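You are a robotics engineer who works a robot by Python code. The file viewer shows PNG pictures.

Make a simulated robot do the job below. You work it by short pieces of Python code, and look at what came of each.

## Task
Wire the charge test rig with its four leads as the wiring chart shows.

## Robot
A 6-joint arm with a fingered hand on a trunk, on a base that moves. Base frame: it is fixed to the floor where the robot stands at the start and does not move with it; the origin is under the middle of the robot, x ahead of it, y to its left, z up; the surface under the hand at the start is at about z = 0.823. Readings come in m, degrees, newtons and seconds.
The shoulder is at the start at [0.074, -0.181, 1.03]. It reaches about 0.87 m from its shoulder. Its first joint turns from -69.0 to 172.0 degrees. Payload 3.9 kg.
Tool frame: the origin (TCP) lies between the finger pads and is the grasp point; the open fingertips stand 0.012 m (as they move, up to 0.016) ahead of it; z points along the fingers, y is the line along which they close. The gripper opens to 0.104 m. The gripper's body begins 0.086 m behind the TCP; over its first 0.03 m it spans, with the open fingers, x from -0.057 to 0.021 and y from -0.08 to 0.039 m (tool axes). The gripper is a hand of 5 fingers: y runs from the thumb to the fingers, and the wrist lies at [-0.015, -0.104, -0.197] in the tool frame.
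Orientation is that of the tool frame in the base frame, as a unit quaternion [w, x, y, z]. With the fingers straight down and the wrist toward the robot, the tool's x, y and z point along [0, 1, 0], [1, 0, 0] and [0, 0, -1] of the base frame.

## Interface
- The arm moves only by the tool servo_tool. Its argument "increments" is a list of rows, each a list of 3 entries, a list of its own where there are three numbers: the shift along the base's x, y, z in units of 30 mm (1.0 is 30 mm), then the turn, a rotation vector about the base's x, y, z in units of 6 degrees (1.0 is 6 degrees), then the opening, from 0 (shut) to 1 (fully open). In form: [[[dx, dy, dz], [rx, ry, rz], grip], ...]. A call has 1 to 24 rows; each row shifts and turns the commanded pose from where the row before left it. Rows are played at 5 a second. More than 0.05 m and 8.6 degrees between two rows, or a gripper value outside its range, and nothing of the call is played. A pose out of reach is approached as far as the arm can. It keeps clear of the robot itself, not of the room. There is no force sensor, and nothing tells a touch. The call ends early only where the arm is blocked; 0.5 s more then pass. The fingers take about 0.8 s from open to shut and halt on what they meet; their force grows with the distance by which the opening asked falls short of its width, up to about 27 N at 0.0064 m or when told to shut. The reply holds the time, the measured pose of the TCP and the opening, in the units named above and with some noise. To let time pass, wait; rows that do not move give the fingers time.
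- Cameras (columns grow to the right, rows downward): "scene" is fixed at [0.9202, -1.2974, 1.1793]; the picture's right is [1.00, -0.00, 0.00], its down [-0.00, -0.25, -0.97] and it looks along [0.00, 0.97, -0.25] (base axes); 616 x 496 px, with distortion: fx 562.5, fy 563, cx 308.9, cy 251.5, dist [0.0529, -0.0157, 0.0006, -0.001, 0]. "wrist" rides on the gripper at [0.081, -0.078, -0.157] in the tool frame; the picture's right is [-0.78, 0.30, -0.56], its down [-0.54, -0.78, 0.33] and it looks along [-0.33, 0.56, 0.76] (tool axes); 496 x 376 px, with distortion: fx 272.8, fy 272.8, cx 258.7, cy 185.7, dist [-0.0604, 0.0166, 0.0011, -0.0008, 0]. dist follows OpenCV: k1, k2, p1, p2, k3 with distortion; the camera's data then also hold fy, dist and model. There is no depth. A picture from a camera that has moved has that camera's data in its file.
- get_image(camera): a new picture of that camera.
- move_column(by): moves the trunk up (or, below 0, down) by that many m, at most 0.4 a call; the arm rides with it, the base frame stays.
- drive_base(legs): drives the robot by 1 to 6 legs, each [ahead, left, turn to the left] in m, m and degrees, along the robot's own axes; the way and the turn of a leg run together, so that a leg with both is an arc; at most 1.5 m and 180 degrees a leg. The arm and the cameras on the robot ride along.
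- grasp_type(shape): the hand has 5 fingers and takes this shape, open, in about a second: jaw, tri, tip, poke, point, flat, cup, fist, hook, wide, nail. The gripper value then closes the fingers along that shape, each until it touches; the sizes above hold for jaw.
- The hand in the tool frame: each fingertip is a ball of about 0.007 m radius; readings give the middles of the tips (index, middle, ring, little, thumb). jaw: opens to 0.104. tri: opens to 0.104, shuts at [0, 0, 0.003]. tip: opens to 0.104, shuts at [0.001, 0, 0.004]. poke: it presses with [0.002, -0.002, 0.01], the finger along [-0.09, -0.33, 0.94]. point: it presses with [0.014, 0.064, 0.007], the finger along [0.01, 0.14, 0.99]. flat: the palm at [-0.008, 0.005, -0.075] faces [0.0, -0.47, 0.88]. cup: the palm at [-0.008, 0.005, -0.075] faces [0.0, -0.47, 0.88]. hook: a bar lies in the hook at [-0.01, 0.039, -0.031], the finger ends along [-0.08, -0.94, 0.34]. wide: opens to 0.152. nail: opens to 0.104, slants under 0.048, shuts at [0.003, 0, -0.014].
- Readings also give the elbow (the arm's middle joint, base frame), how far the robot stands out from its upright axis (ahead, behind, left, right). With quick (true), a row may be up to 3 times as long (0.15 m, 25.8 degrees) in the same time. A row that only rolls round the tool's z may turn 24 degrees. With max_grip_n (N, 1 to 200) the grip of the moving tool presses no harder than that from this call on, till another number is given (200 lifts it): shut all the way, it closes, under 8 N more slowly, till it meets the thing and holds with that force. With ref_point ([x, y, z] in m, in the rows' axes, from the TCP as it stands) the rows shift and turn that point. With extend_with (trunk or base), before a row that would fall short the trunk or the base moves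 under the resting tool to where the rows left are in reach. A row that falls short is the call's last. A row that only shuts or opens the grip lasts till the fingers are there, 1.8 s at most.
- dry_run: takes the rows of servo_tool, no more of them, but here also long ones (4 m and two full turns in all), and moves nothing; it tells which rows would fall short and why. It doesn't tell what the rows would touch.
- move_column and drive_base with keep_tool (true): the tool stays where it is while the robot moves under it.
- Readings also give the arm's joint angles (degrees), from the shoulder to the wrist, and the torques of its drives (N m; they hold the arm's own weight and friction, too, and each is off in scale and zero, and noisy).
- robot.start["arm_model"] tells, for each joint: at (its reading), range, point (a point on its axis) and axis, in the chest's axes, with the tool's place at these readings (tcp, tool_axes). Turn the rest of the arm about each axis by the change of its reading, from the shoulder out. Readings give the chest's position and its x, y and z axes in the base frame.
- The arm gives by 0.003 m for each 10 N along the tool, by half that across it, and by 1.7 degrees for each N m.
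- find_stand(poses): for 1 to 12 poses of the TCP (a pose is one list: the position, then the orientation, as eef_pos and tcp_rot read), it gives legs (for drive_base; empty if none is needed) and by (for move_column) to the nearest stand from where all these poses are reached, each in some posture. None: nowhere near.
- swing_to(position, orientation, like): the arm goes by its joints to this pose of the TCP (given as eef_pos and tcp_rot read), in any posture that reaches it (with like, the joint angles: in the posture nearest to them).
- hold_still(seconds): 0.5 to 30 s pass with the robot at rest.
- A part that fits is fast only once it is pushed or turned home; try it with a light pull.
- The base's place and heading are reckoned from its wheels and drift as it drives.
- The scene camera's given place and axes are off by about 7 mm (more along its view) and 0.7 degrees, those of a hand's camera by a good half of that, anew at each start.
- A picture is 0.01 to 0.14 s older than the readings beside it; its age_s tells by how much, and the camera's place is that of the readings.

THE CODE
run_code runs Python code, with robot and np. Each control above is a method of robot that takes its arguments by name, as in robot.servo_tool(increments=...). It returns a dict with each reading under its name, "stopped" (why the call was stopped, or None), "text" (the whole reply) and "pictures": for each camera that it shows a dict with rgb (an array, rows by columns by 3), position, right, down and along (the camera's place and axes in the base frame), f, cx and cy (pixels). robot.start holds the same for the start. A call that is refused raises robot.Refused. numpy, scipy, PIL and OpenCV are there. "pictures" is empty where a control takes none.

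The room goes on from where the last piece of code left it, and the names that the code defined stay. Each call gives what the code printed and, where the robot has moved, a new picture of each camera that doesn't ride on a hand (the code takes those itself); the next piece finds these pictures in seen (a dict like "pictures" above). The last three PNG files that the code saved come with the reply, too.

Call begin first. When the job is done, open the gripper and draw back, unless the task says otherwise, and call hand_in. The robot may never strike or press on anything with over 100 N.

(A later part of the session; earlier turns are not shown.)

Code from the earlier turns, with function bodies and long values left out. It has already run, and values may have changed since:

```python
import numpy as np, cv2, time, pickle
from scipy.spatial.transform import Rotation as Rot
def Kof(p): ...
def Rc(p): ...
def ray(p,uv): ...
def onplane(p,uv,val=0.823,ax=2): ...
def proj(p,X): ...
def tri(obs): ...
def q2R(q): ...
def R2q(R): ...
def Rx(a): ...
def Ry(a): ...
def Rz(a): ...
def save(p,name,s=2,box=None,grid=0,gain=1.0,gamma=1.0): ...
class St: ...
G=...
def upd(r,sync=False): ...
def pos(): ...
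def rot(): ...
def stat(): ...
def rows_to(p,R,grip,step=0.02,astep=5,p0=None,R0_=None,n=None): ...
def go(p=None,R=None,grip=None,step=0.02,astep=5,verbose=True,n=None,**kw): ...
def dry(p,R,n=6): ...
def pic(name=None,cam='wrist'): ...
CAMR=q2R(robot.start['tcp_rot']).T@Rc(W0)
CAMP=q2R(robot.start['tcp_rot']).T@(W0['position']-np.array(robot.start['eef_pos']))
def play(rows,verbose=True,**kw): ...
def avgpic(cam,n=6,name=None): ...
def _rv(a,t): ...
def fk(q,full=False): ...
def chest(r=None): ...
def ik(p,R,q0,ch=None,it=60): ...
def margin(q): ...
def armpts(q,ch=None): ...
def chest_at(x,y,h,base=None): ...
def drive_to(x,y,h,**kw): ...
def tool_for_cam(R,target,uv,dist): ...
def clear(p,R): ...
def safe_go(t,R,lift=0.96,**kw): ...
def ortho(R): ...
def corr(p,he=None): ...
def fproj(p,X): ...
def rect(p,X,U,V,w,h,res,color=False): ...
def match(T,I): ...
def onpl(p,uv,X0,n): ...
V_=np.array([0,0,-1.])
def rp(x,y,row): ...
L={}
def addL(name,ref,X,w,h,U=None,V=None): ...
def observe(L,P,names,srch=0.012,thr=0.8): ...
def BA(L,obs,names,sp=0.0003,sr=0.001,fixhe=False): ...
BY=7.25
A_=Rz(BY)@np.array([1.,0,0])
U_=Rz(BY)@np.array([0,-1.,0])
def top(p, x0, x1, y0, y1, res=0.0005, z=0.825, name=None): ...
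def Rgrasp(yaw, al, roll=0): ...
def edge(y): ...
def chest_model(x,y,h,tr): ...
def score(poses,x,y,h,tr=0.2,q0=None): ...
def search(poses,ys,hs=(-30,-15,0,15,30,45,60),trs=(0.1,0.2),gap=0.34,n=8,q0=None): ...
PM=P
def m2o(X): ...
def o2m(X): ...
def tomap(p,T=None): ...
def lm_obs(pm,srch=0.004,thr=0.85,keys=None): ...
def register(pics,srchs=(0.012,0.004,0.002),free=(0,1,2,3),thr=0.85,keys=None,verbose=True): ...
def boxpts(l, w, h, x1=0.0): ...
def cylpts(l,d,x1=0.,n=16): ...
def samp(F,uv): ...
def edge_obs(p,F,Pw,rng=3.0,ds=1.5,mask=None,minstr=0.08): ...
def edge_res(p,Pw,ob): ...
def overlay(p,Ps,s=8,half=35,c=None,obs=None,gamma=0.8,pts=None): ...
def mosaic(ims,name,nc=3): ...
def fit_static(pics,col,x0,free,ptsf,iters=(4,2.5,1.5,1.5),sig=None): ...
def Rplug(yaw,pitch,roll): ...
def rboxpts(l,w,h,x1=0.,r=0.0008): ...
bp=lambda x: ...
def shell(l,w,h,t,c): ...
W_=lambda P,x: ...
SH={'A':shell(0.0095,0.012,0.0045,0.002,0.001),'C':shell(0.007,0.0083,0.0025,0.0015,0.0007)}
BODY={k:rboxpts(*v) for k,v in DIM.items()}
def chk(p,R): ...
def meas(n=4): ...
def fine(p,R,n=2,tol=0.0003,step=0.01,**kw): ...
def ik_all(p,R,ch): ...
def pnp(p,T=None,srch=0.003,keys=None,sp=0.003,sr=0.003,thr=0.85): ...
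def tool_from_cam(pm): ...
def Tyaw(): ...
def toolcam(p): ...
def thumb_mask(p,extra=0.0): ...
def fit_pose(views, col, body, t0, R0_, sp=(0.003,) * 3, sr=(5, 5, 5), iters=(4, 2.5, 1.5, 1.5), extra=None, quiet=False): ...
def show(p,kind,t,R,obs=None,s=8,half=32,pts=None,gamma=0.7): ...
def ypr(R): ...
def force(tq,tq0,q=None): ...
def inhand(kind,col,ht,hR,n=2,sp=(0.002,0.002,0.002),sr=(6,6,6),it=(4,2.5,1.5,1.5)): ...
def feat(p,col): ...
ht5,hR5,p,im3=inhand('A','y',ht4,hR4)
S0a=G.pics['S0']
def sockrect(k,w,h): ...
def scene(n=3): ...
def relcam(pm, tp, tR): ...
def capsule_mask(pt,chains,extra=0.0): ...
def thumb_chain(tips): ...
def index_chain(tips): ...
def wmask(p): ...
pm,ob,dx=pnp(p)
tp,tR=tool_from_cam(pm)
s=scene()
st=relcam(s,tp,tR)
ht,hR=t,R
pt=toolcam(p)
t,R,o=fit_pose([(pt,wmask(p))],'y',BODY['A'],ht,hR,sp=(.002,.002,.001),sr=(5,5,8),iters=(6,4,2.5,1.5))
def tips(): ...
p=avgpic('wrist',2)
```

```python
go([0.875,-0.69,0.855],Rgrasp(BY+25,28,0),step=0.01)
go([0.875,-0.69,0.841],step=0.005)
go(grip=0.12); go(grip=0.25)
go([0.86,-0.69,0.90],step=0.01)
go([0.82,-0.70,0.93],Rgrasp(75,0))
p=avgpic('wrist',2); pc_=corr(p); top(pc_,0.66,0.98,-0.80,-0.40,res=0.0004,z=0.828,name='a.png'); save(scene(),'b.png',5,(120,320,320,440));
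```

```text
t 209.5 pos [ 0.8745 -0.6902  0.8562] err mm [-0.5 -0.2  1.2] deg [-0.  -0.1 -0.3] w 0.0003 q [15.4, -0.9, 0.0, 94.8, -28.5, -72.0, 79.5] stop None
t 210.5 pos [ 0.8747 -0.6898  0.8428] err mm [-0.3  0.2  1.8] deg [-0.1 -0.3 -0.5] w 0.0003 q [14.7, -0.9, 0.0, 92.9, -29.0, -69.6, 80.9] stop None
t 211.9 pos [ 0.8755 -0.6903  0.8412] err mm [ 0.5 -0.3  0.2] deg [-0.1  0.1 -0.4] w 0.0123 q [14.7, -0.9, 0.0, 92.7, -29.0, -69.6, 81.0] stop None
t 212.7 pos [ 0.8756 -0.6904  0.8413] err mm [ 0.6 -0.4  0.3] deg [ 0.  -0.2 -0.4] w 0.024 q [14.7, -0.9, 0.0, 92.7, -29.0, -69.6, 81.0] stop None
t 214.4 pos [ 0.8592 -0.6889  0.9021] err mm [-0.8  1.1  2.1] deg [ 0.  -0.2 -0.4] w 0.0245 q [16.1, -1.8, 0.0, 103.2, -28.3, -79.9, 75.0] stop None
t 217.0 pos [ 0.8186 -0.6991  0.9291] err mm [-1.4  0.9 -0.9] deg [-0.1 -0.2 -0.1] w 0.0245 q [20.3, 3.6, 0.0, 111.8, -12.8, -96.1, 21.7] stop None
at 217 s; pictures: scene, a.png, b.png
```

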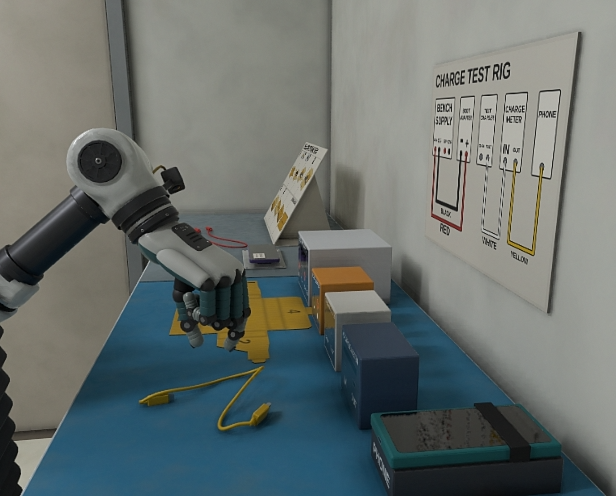

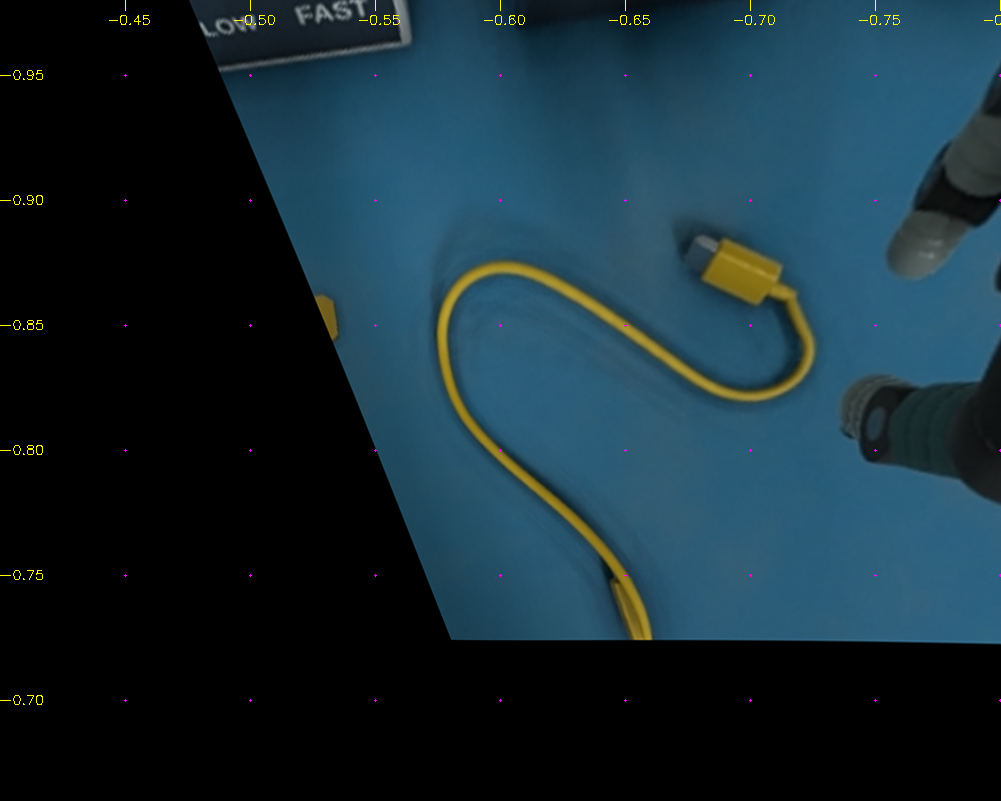

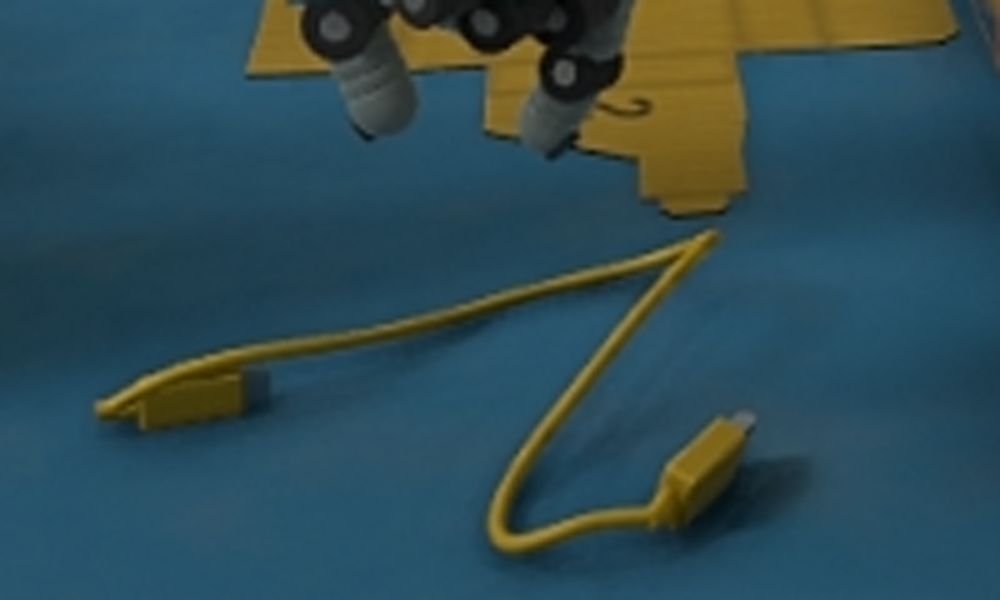

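```python
print(G.T)
s=scene(); pm=tomap(corr(avgpic('wrist',2)))
t0=o2m([0.8765,-0.685,0.832])
tA,RA,o=fit_pose([(pm,None),(s,None)],'y',BODY['A'],t0,Rplug(66,0,90),sp=(.005,)*3,sr=(25,10,10),iters=(6,5,4,2.5,1.5))
print(tA,ypr(RA))
ims=[show(pm,'A',tA,RA,o[0]),show(s,'A',tA,RA,o[1])]
go([0.76,-0.70,0.90],Rgrasp(90,0))
p=avgpic('wrist',2); save(p,'b.png',3,grid=50); mosaic(ims,'a.png')
```

```text
(array([[ 1.    , -0.0063,  0.    ],
       [ 0.0063,  1.    ,  0.    ],
       [ 0.    ,  0.    ,  1.    ]]), array([ 0.0036, -0.0073,  0.0001]))
dx [-1.67  1.59  0.73 41.24 -3.95  0.46] sd [0.1  0.09 0.14 0.9  0.45 0.56] n [52, 29] med 0.21
[ 0.867  -0.6816  0.8326] [ 62.2   0.9 131.2]
t 219.0 pos [ 0.7603 -0.6986  0.9003] err mm [0.3 1.4 0.3] deg [ 0.3 -0.2 -0.2] w 0.0245 q [6.7, 9.3, 0.0, 124.4, 0.7, -93.0, 14.8] stop None
at 219 s; pictures: scene, b.png, a.png
```

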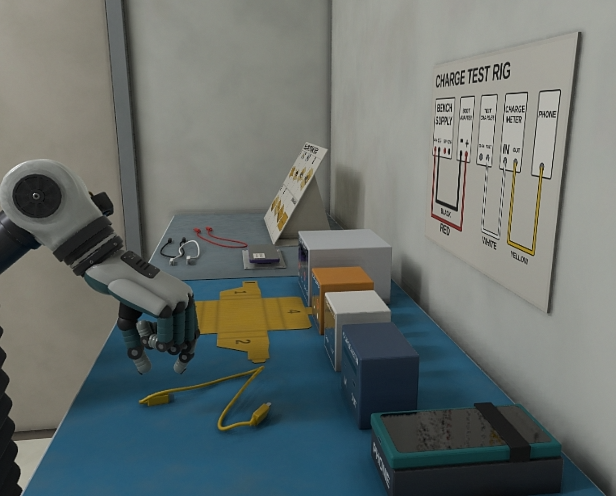

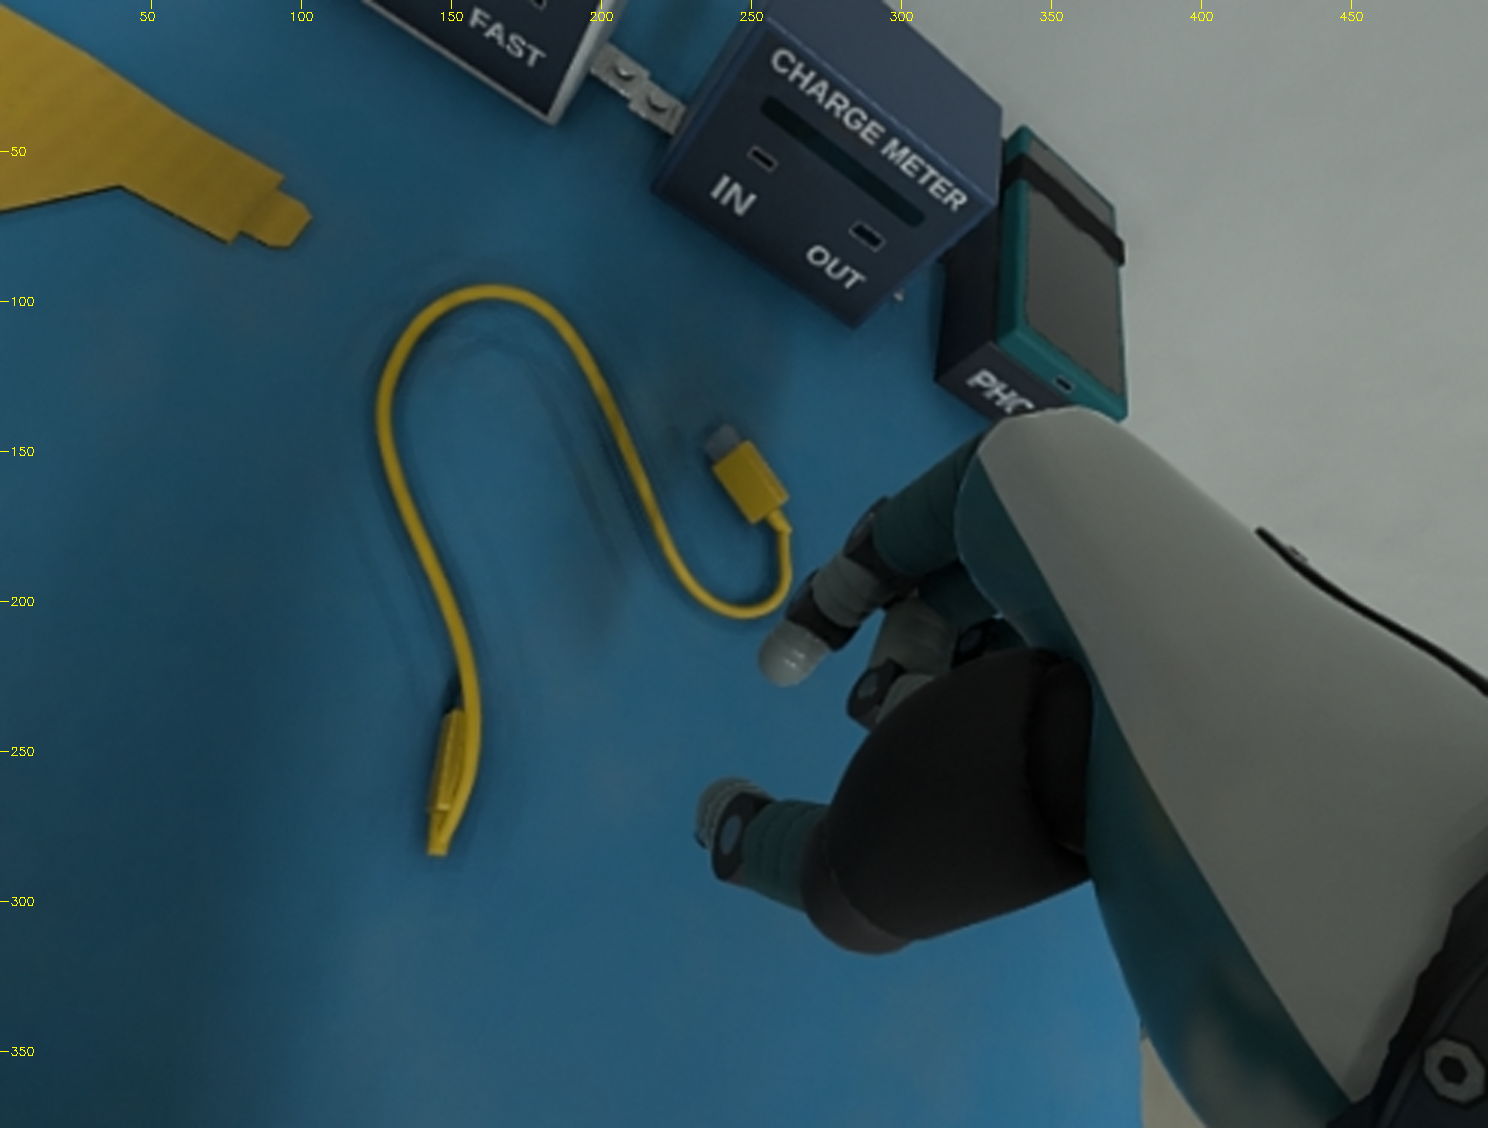

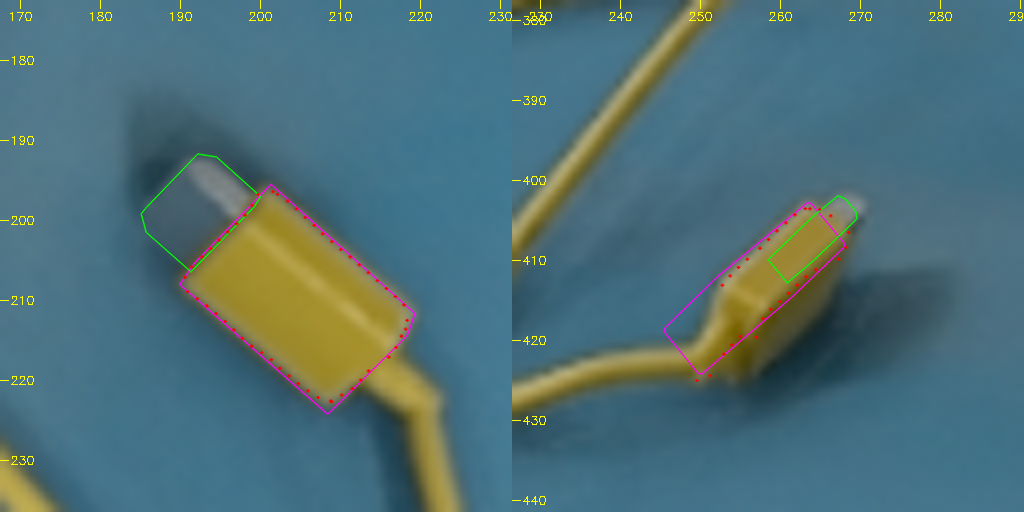

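```python
def feat(p,col):
    im=p['rgb'].astype(np.float32); R,Gn,B=im[...,0],im[...,1],im[...,2]
    if col=='y': return np.clip((R-B)/(0.5*(R+B)+25),-0.2,0.65)*1.2
    if col=='r': return (R-(Gn+B)/2)/100
    if col=='w': return R/150.
    if col=='k': return -(B+Gn)/200.
pm2=tomap(corr(p))
tA,RA,o=fit_pose([(pm,None),(pm2,None),(s,None)],'y',BODY['A'],tA+[0.001,0,-0.001],Rplug(63,0,90),sp=(.005,)*3,sr=(8,8,8),iters=(4,3,2.5,1.5))
print(tA,ypr(RA))
ims=[show(pm,'A',tA,RA,o[0]),show(pm2,'A',tA,RA,o[1]),show(s,'A',tA,RA,o[2])]
mosaic(ims,'a.png')
```

```text
dx [ 0.68 -0.57 -0.93 12.93 -2.5  -3.09] sd [0.1  0.08 0.13 1.1  0.48 0.49] n [46, 49, 31] med 0.27
[ 0.8687 -0.6822  0.8307] [ 60.9   3.3 102.9]
at 219 s; pictures: a.png
```

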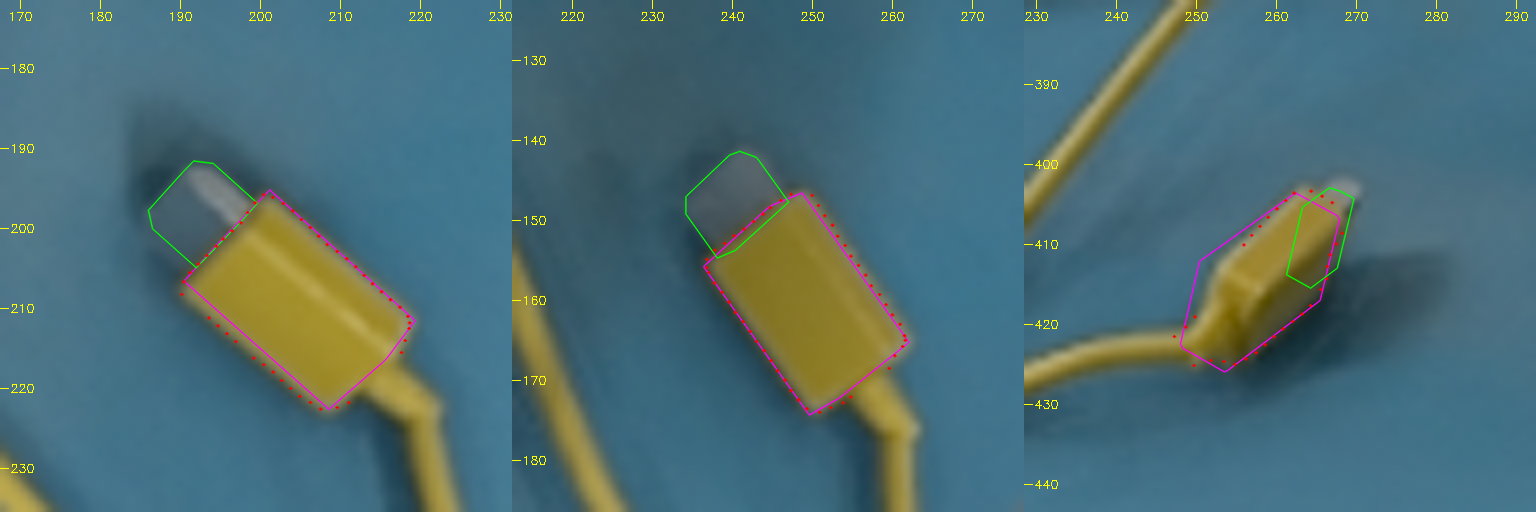

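```python
def feat(p,col):
    im=p['rgb'].astype(np.float32); R,Gn,B=im[...,0],im[...,1],im[...,2]
    if col=='y':
        f=np.maximum(R-B,-15); return np.minimum(f,getattr(G,'ycap',45))/50
    if col=='r': return (R-(Gn+B)/2)/100
    if col=='w': return R/150.
    if col=='k': return -(B+Gn)/200.
def toolpose(p):
    Rt=ortho(Rc(p))@ortho(CAMR).T; return p['position']-Rt@CAMP,Rt
fa=m2o(tA); ya=62.5
ca=fa-0.0156*Rz(ya)[:,0]
go([ca[0],ca[1],0.89],Rgrasp(ya,32,0),grip=0.22)
go([ca[0],ca[1],0.855])
p=avgpic('wrist',2); pc_=corr(p)
t,R,o=fit_pose([(pc_,thumb_mask(p))],'y',BODY['A'],np.r_[fa[:2],0.8315],Rplug(ya,0,103),sp=(.004,.004,.0005),sr=(8,5,2))
print(t,ypr(R)); im1=show(pc_,'A',t,R,o[0])
tgt=t-0.0156*R[:,0]; ya=ypr(R)[0]
go([tgt[0],tgt[1],0.846],Rgrasp(ya,32,0),step=0.005); go([tgt[0],tgt[1],0.8375],step=0.004)
p=avgpic('wrist',2); pc_=corr(p)
t,R,o=fit_pose([(pc_,thumb_mask(p))],'y',BODY['A'],t,R,sp=(.004,.004,.0005),sr=(8,5,2)); im2=show(pc_,'A',t,R,o[0])
tp,Rt=toolpose(p); ht=Rt.T@(t-tp); hR=Rt.T@R; print(ht*1e3,hR); tips()
go(grip=0.0,max_grip_n=4); tips()
p=avgpic('wrist',2); im3=show(toolcam(p),'A',ht,hR)
mosaic([im1,im2,im3],'a.png')
```

```text
t 221.3 pos [ 0.8704 -0.6978  0.889 ] err mm [ 1.1  0.  -1. ] deg [ 0.2 -0.2 -0.6] w 0.0229 q [11.0, 16.9, 0.0, 107.0, 10.3, -68.4, 56.2] stop None
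t 222.1 pos [ 0.8703 -0.6982  0.8544] err mm [ 1.  -0.4 -0.6] deg [ 0.  -0.2 -0.5] w 0.0229 q [9.3, 15.7, 0.0, 102.6, 9.4, -62.5, 55.1] stop None
dx [-0.34 -0.15  0.2  10.46 -0.58 -1.49] sd [0.22 0.1  0.49 1.73 0.94 0.84] n [43] med 0.09
[ 0.8762 -0.6841  0.8317] [ 62.4   1.6 113.5]
t 223.0 pos [ 0.8692 -0.6991  0.8455] err mm [ 0.3 -1.2 -0.5] deg [ 0.1 -0.3 -0.5] w 0.0229 q [8.9, 15.4, 0.0, 101.5, 9.2, -60.9, 54.9] stop None
t 224.1 pos [ 0.8693 -0.6967  0.8375] err mm [0.4 1.2 0. ] deg [ 0.1 -0.3 -0.5] w 0.0229 q [8.7, 15.0, 0.0, 100.2, 8.8, -59.5, 54.6] stop None
dx [ 0.52 -0.3   0.47  2.49 -1.4  -2.02] sd [0.2  0.08 0.46 1.31 0.78 0.55] n [58] med 0.11
[10.5015 -1.342  12.7802] [[ 0.8073  0.5288 -0.262 ]
 [ 0.0018  0.4418  0.8971]
 [ 0.5901 -0.7247  0.3558]]
idx [ 0.  19.   3.7] mid [ -7.5  -4.3 -48.4] th [  0.  -17.7   2.9] w 0.0229
t 225.5 pos [ 0.8691 -0.6967  0.837 ] err mm [ 0.2  1.2 -0.5] deg [ 0.  -0.2 -0.5] w 0.0068 q [8.7, 14.9, 0.0, 100.1, 8.8, -59.4, 54.6] stop None
idx [0.7 8.6 4.2] mid [ -8.   -4.  -51.5] th [  0.6 -10.7   3. ] w 0.0068
at 225 s; pictures: scene, a.png
```

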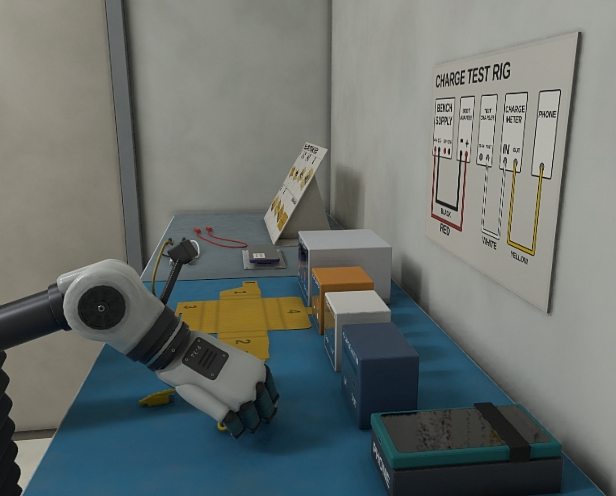

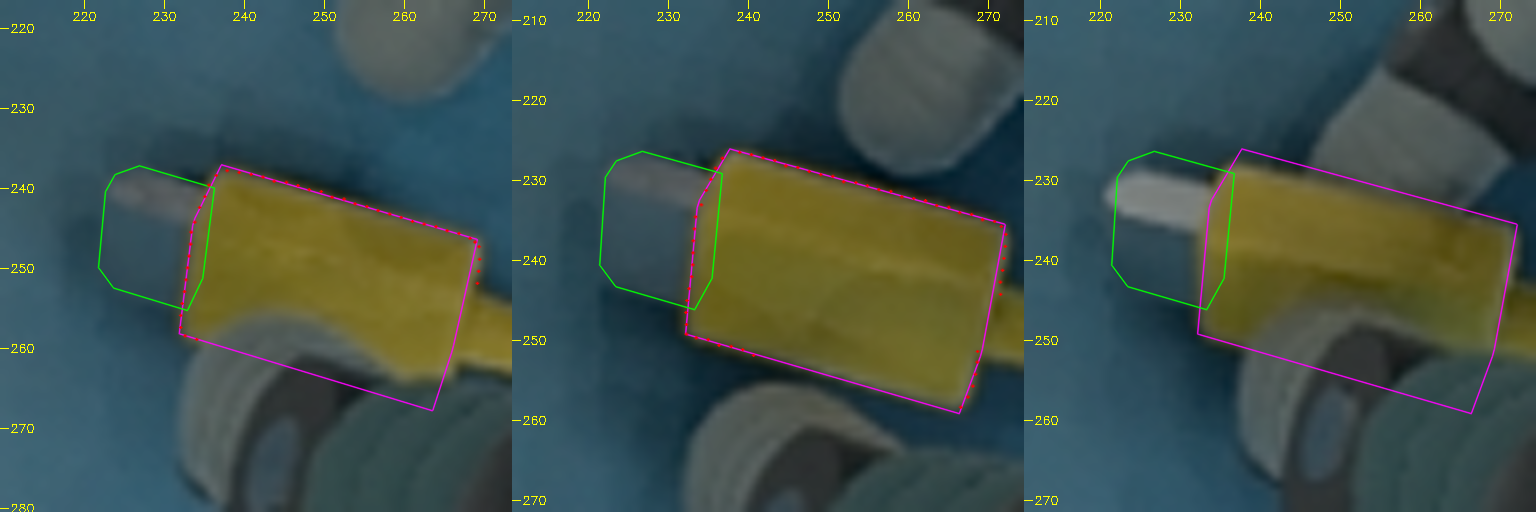

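```python
def inhand(kind,col,ht,hR,n=2,sp=(0.0015,0.0015,0.001),sr=(6,6,6),it=(4,2.5,1.5,1.5)):
    p=avgpic('wrist',n); pt=toolcam(p)
    t,R,o=fit_pose([(pt,wmask(p))],col,BODY[kind],ht,hR,sp=sp,sr=sr,iters=it,quiet=True)
    al=np.degrees(np.arctan2(R[2,0],R[0,0])); yw=np.degrees(np.arcsin(R[1,0])); ro=np.degrees(np.arcsin(R[1,1]))
    print('in tool',np.round(t*1e3,2),'alpha %.1f yaw %.1f roll %.1f'%(al,yw,ro),'tips',np.array(G.r['fingertips'])[[0,4]].ravel()*1e3,G.r['grip_width'])
    return t,R,p,show(pt,kind,t,R,o[0])
ims=[]
ht,hR,p,im=inhand('A','y',ht,hR@Rx(-15)); ims.append(im)
go([0.875,-0.69,0.865],Rgrasp(30,32,0),step=0.008,astep=4)
ht,hR,p,im=inhand('A','y',ht,hR); ims.append(im)
upd(robot.hold_still(seconds=20)); ht,hR,p,im=inhand('A','y',ht,hR); ims.append(im)
go(max_grip_n=7); ht,hR,p,im=inhand('A','y',ht,hR); ims.append(im)
upd(robot.hold_still(seconds=10)); ht,hR,p,im=inhand('A','y',ht,hR); ims.append(im)
upd(robot.hold_still(seconds=10)); ht,hR,p,im=inhand('A','y',ht,hR); ims.append(im)
mosaic(ims,'a.png')
```

```text
in tool [10.74 -2.37 12.38] alpha 37.1 yaw -2.0 roll 13.2 tips [  0.7   8.6   4.2   0.6 -10.7   3. ] 0.0068
t 227.8 pos [ 0.8746 -0.6897  0.8646] err mm [-0.4  0.3 -0.4] deg [ 0.  -0.3 -0.5] w 0.0068 q [14.2, -1.2, 0.0, 96.5, -29.5, -70.1, 83.6] stop None
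in tool [10.66 -2.74 11.87] alpha 37.8 yaw -1.2 roll 10.6 tips [  0.7   8.6   4.2   0.6 -10.7   3. ] 0.0068
in tool [11.51 -1.86 11.93] alpha 35.4 yaw 1.0 roll 10.2 tips [  1.   10.3   4.4   0.6 -11.    3.2] 0.0046
t 248.5 pos [ 0.8745 -0.6894  0.8648] err mm [-0.5  0.6 -0.2] deg [ 0.  -0.3 -0.5] w 0.0042 q [14.2, -1.2, 0.0, 96.5, -29.6, -70.1, 83.5] stop None
in tool [11.46 -1.95 12.33] alpha 35.7 yaw -1.7 roll 9.6 tips [ 1.9  8.4  3.8  0.9 -9.8  3.5] 0.0042
in tool [10.95 -2.39 12.2 ] alpha 36.9 yaw -0.8 roll 9.1 tips [ 1.2  8.7  4.5 -0.1 -9.7  3.5] 0.0047
in tool [11.01 -2.27 12.12] alpha 36.6 yaw -1.3 roll 9.0 tips [ 1.2  8.7  4.5 -0.1 -9.7  3.5] 0.0047
at 269 s; pictures: scene, a.png
```

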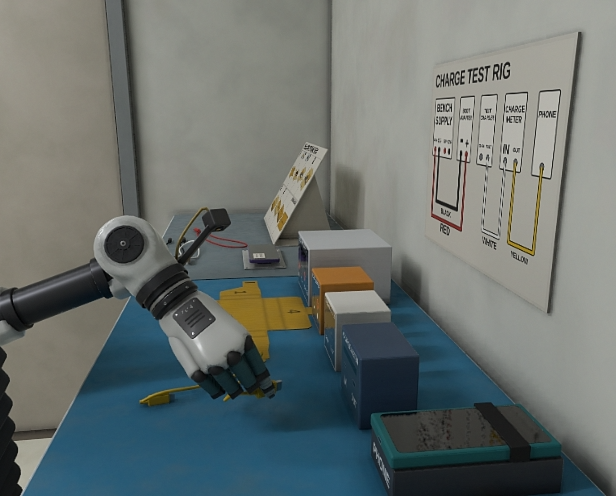

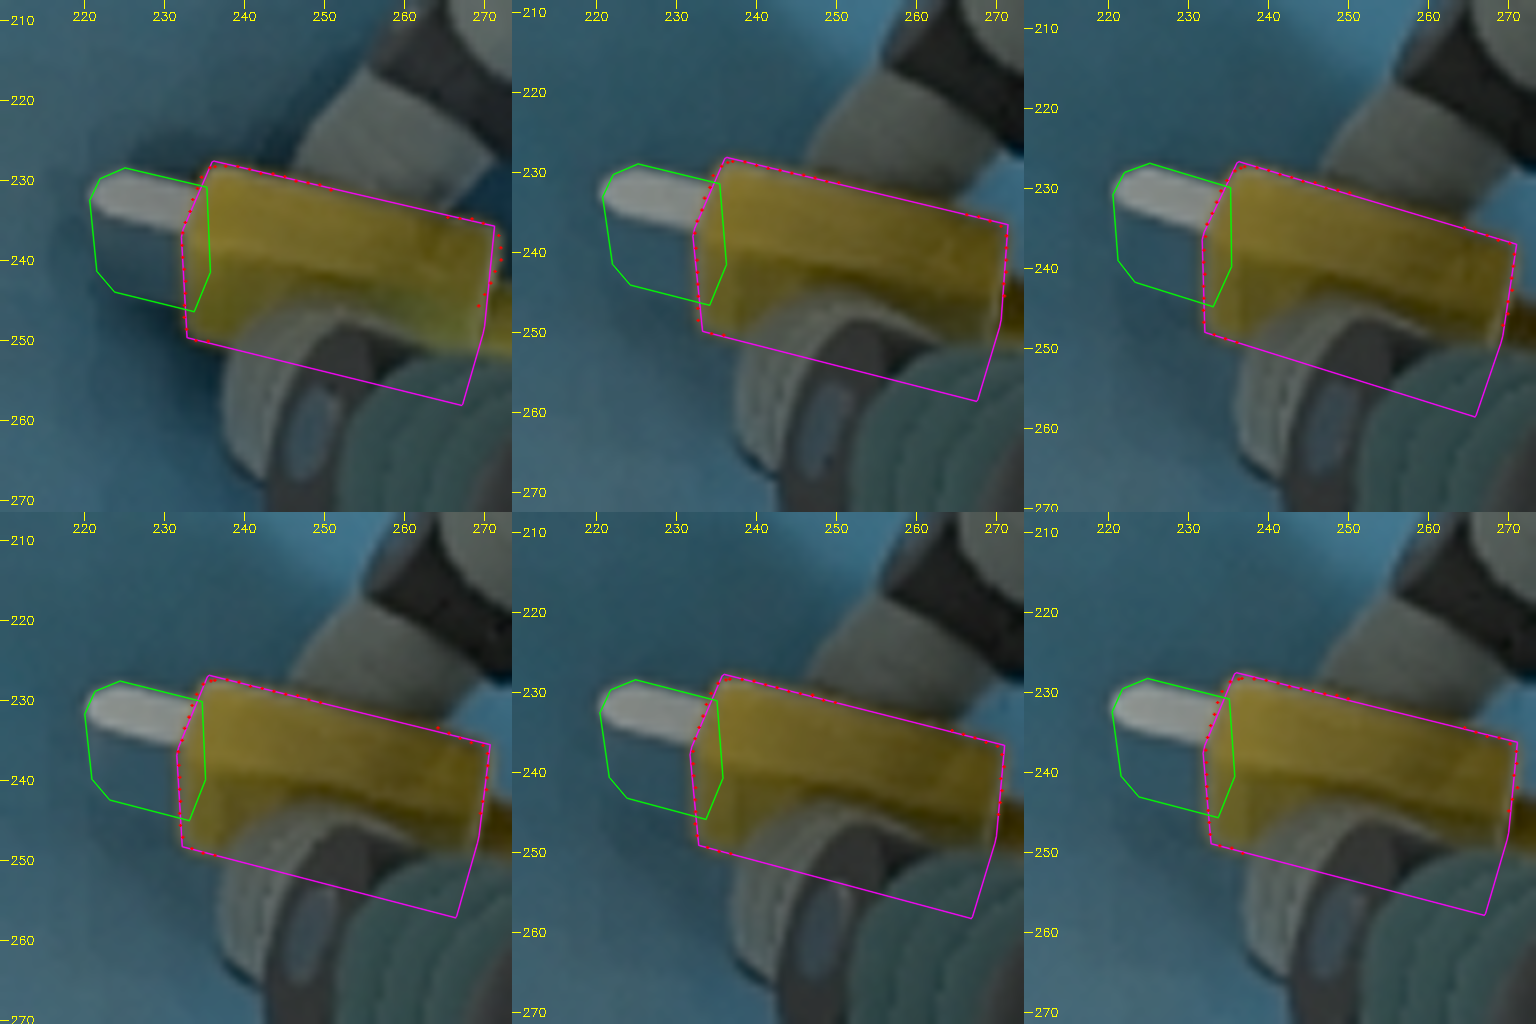

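```python
RS=np.array([A_,U_,V_]).T
TIPL={'A':0.0095,'C':0.007}
def hdesc(t,R):
    return 'in tool %s alpha %.1f yaw %.1f roll %.1f'%(np.round(t*1e3,2),np.degrees(np.arctan2(R[2,0],R[0,0])),np.degrees(np.arcsin(R[1,0])),np.degrees(np.arcsin(R[1,1])))
def state(sock,usescene=True,sp=(0.001,0.001,0.0005),sr=(3,3,3),it=(3,2,1.5),n=2,thr=0.8,srch=0.003,upd_=True,keys=None,half=32):
    kind,col=G.kind,G.col
    p=avgpic('wrist',n); pm,ob,dx=pnp(p,srch=srch,thr=thr,keys=keys,sp=0.0012,sr=0.002); tp,tR=tool_from_cam(pm); pt=toolcam(p)
    views=[(pt,wmask(p))]
    s=scene(n); st=relcam(s,tp,tR)
    if usescene: views.append((st,capsule_mask(st,[index_chain(p['tips']),thumb_chain(p['tips'])] if usescene==2 else [index_chain(p['tips'])])))
    t,R,o=fit_pose(views,col,BODY[kind],G.ht,G.hR,sp=sp,sr=sr,iters=it,quiet=True)
    if upd_: G.ht,G.hR=t,R
    tip=tR@(t+R[:,0]*TIPL[kind])+tp; e=RS.T@(tip-L[sock]['X']); ang=Rot.from_matrix(RS.T@tR@R).as_rotvec(degrees=True)
    tpr=o2m(toolpose(p)[0])
    G.st=dict(p=p,pm=pm,tp=tp,tR=tR,e=e,ang=ang,s=s,st=st,pt=pt,tip=tip)
    print(hdesc(t,R),'| tip (in,right,down) mm',np.round(e*1e3,2),'ang',np.round(ang,1),'| lm',len(ob),'pnp-read',np.round(RS.T@(tp-tpr)*1e3,1),'th',np.round(p['tips'][4]*1e3,1),'n',[len(x) for x in o])
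    sr_=(SOCKP[kind]@RS.T+L[sock]['X']-tp)@tR
    ims=[overlay(v,[BODY[kind]@R.T+t,SH[kind]@R.T+t,sr_],8,half,c=fproj(v,(t+R[:,0]*0.002)[None])[0],obs=oo,gamma=0.7) for v,oo in ((pt,o[0]),(st,o[1] if usescene else None))]
    return ims
SOCKP={'A':boxpts(1e-5,0.013,0.0055),'C':boxpts(1e-5,0.0095,0.004)}
def target_tool(sock,d,lat=0,dn=0,rollb=0,pitchb=0):
    # map-frame tool pose that puts the plug's tip d in front of (negative) the socket's mouth
    Rp=RS@Rx(rollb)@Ry(pitchb); Rt=Rp@G.hR.T
    tip=L[sock]['X']+RS@np.array([d,lat,dn]); return tip-Rt@(G.ht+G.hR[:,0]*TIPL[G.kind]),Rt
G.kind='A';G.col='y';G.ht,G.hR=ht,hR
go([0.905,-0.70,0.875],Rgrasp(BY+8,35,0),step=0.01)
ims=state('sOUT',sp=(.002,)*3,sr=(5,5,5),it=(4,3,2,1.5))
go([0.905,-0.70,0.885],Rgrasp(BY,35,40),step=0.01,astep=4)
ims+=state('sOUT',usescene=False)
tt,Rt=target_tool('sOUT',-0.05,0,-0.012); print(tt,hdesc(G.ht,G.hR))
go(m2o(tt),G.T[0]@Rt,step=0.01,astep=4)
ims+=state('sOUT',usescene=False)
mosaic(ims,'a.png',2)
```

```text
t 269.8 pos [ 0.9051 -0.6993  0.8762] err mm [0.1 0.7 1.2] deg [-0.3 -0.3 -0.3] w 0.0047 q [21.0, -3.0, 0.0, 85.9, -40.7, -72.4, 100.2] stop None
in tool [11.11 -2.62 11.9 ] alpha 36.0 yaw -2.4 roll 6.4 | tip (in,right,down) mm [-53.75  -3.52  -3.24] ang [-83.9   6.5  -8.8] | lm 6 pnp-read [2.2 0.  2.3] th [-0.1 -9.7  3.5] n [39, 23]
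t 272.5 pos [ 0.9055 -0.7     0.8853] err mm [0.5 0.  0.3] deg [ 0.1  0.5 -0.4] w 0.0037 q [24.2, 12.6, 0.0, 94.5, 7.8, -90.1, 117.2] stop None
in tool [11.37 -2.36 12.09] alpha 37.1 yaw -0.5 roll 3.9 | tip (in,right,down) mm [-52.86  -1.48 -13.94] ang [-46.1  -1.4  -1.7] | lm 8 pnp-read [ 2.  -0.1  2.3] th [ 0.7 -9.6  2.6] n [36]
[ 0.9023 -0.6992  0.8777] in tool [11.37 -2.36 12.09] alpha 37.1 yaw -0.5 roll 3.9
t 276.0 pos [ 0.9113 -0.7002  0.8772] err mm [ 1.   0.6 -0.6] deg [ 0.   0.4 -0. ] w 0.0028 q [20.4, 32.2, 0.0, 83.7, 69.4, -71.1, 125.2] stop None
in tool [10.98 -2.59 12.02] alpha 38.0 yaw -1.0 roll -1.3 | tip (in,right,down) mm [-50.77  -0.6  -11.96] ang [-5.4  0.3 -0.8] | lm 1 pnp-read [0.2 1.  0.4] th [ -0.3 -10.2   3. ] n [36]
at 276 s; pictures: scene, a.png
```

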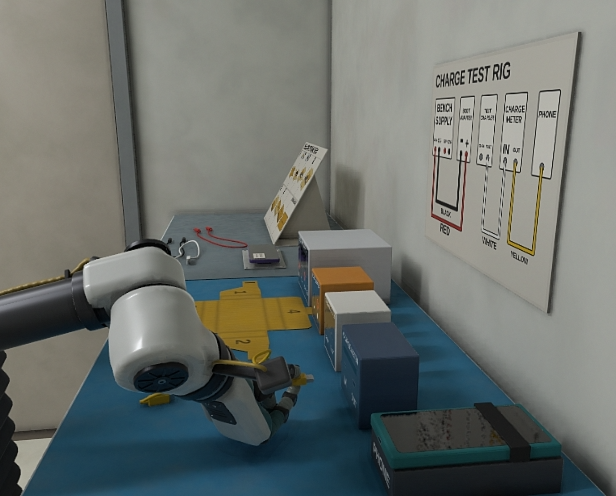

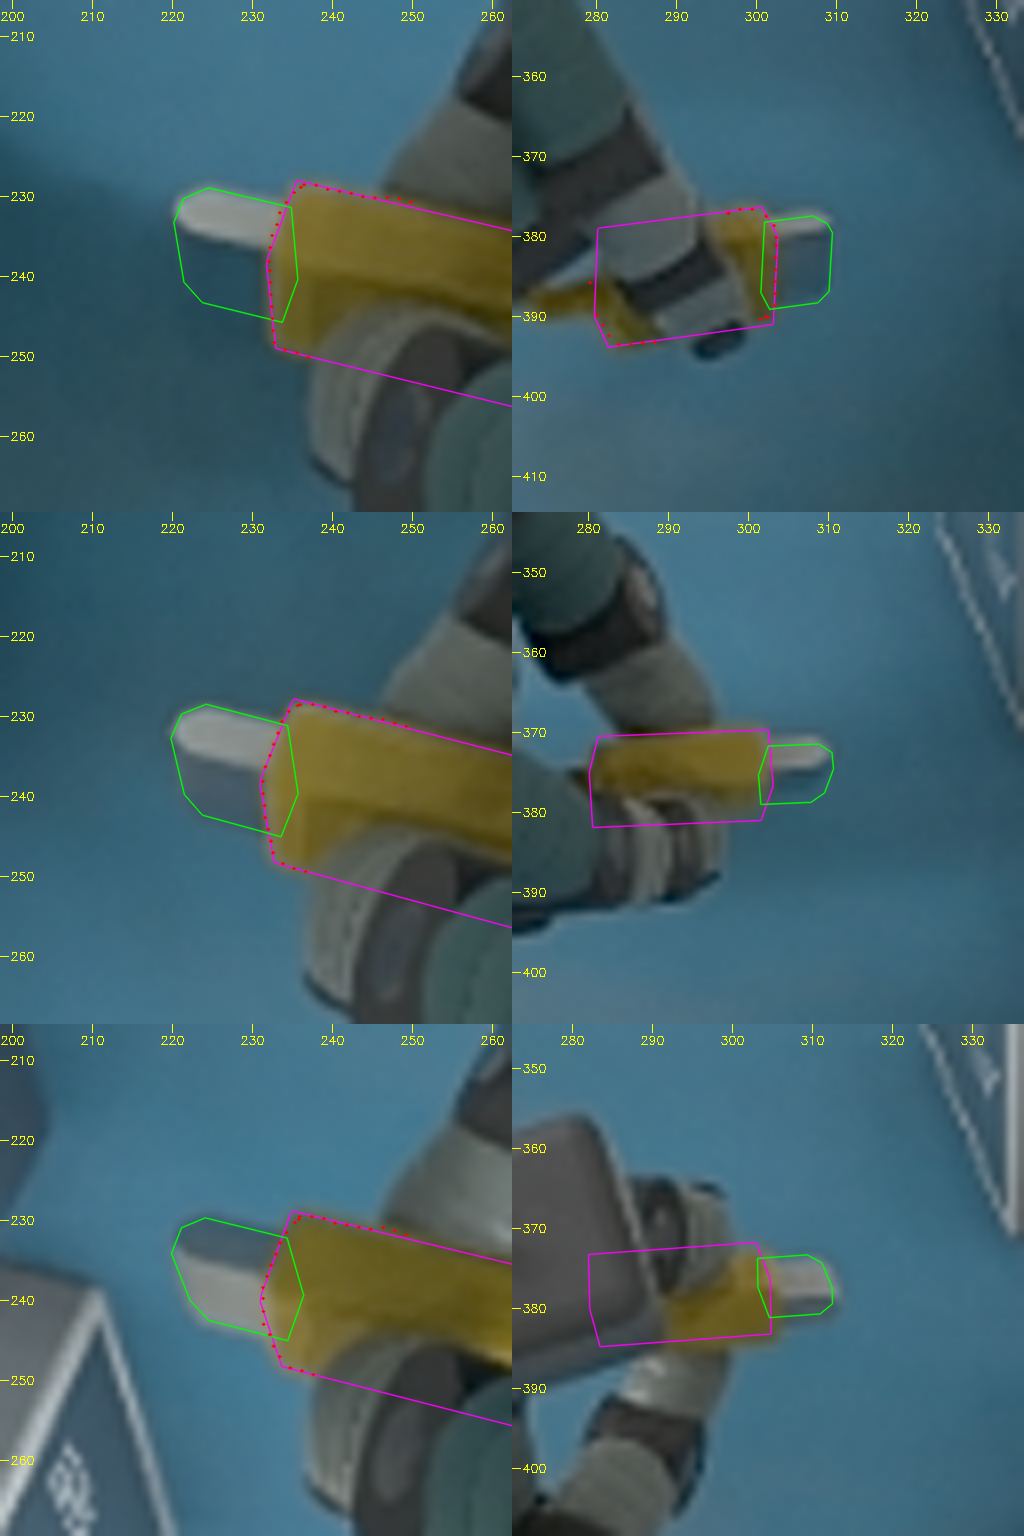

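```python
def rays_grid(p,U,V):
    pts=np.stack([U.ravel(),V.ravel()],-1)[:,None,:].astype(np.float64)
    n=cv2.undistortPoints(pts,Kof(p),np.array(p['dist'],float))[:,0]
    return (np.c_[n,np.ones(len(n))]@Rc(p).T).reshape(U.shape+(3,))
TEX={}
def tex(k):
    if k not in TEX:
        l=L[k]; TEX[k]=rect(PM[l['ref']],l['X'],l['U'],l['V'],l['w']+0.006,l['h']+0.006,0.0002)[0]
    return TEX[k]
def lm_obs(pm,srch=0.004,thr=0.85,keys=None):
    out=[]; S=4; im=pm['rgb'].astype(np.float32).mean(2); H,Wd=im.shape
    for k,l in L.items():
        if keys is not None and k not in keys: continue
        if keys is None and k in ('two','tab','yel','whi'): continue
        X=l['X']; nrm=np.cross(l['U'],l['V']); dv=X-pm['position']; D=np.linalg.norm(dv)
        if abs(dv@nrm)/D<0.08 or (dv@nrm)*((X-PM[l['ref']]['position'])@nrm)<0: continue
        c=fproj(pm,np.array([X+a*l['U']*l['w']/2+b*l['V']*l['h']/2 for a in(-1,1) for b in(-1,1)]))
        if c.min()<2 or c[:,0].max()>Wd-3 or c[:,1].max()>H-3: continue
        u0,v0=np.floor(c.min(0)-1); u1,v1=np.ceil(c.max(0)+1)
        Ug,Vg=np.meshgrid(np.arange(u0,u1,1/S),np.arange(v0,v1,1/S)); d=rays_grid(pm,Ug,Vg)
        Pw=pm['position']+d*((dv@nrm)/(d@nrm))[...,None]-X; a=Pw@l['U']; b=Pw@l['V']
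        T=cv2.remap(tex(k),((a+l['w']/2+0.003)/0.0002).astype(np.float32),((b+l['h']/2+0.003)/0.0002).astype(np.float32),cv2.INTER_LINEAR,borderMode=cv2.BORDER_REPLICATE)
        T=cv2.GaussianBlur(T,(0,0),S*0.45); M=((abs(a)<l['w']/2)&(abs(b)<l['h']/2)).astype(np.float32)
        n=int(np.ceil(srch/D*pm['f']*S))
        U2,V2=np.meshgrid(u0+(np.arange(Ug.shape[1]+2*n)-n)/S,v0+(np.arange(Ug.shape[0]+2*n)-n)/S)
        I=cv2.remap(im,U2.astype(np.float32),V2.astype(np.float32),cv2.INTER_CUBIC,borderMode=cv2.BORDER_REPLICATE)
        m=np.nan_to_num(cv2.matchTemplate(I,T,cv2.TM_CCOEFF_NORMED,mask=M),nan=-1,posinf=-1,neginf=-1); j,i=np.unravel_index(m.argmax(),m.shape)
        if m.max()<thr or i in(0,m.shape[1]-1) or j in (0,m.shape[0]-1): continue
        A=np.array([[1,x,y,x*x,x*y,y*y] for y in(-1,0,1) for x in(-1,0,1)],float); cf=np.linalg.lstsq(A,m[j-1:j+2,i-1:i+2].ravel(),rcond=None)[0]
        dd=-np.linalg.solve([[2*cf[3],cf[4]],[cf[4],2*cf[5]]],cf[1:3]); sh=(np.array([i,j])+dd-n)/S
        out.append((k,fproj(pm,X[None])[0]+sh,float(m.max()),sh))
    return out
G.T=(G.T[0],G.T[1]-RS@np.array([0.002,0,0.0023]))
p=G.st['p']; pm,ob,dx=pnp(p,srch=0.004,thr=0.7,sp=0.0012,sr=0.002)
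for o in ob: print(o[0],round(o[2],2),np.round(o[3],2),np.round(fproj(pm,L[o[0]]['X'][None])[0]-o[1],2))
ims=state('sOUT',usescene=False,thr=0.75); mosaic(ims,'a.png'); save(G.st['p'],'b.png',3,grid=50);
```

```text
sSLOW 0.93 [-0.56 -0.49] [ 0.1  -0.07]
sFAST 0.91 [-0.61 -0.73] [0.22 0.25]
tSLOW 0.93 [-0.62 -0.61] [0.14 0.05]
tFAST 0.89 [-0.6  -0.44] [ 0.2  -0.04]
tTEST 0.86 [-0.42 -0.66] [-0.03  0.07]
tGER 0.86 [-0.38 -0.72] [0.03 0.25]
sIN 0.94 [-0.12 -0.14] [-0.02 -0.07]
sOUT 0.92 [0.19 0.37] [-0.14 -0.43]
tIN 0.96 [-0.13 -0.15] [-0.04 -0.1 ]
tOUT 0.95 [0.08 0.46] [-0.07 -0.59]
tCHA 0.94 [-0.08 -0.28] [-0.01  0.11]
tMET 0.94 [0.33 0.03] [-0.2   0.06]
sPH 0.83 [ 0.47 -0.01] [0.11 0.04]
bplus 0.86 [-0.39 -0.57] [-0.23 -0.16]
in tool [11.02 -2.6  11.95] alpha 37.7 yaw -1.1 roll -1.7 | tip (in,right,down) mm [-48.88  -1.42 -10.18] ang [-5.6  0.3 -0.8] | lm 14 pnp-read [ 0.1  0.1 -0.1] th [ -0.3 -10.2   3. ] n [36]
at 276 s; pictures: a.png, b.png
```

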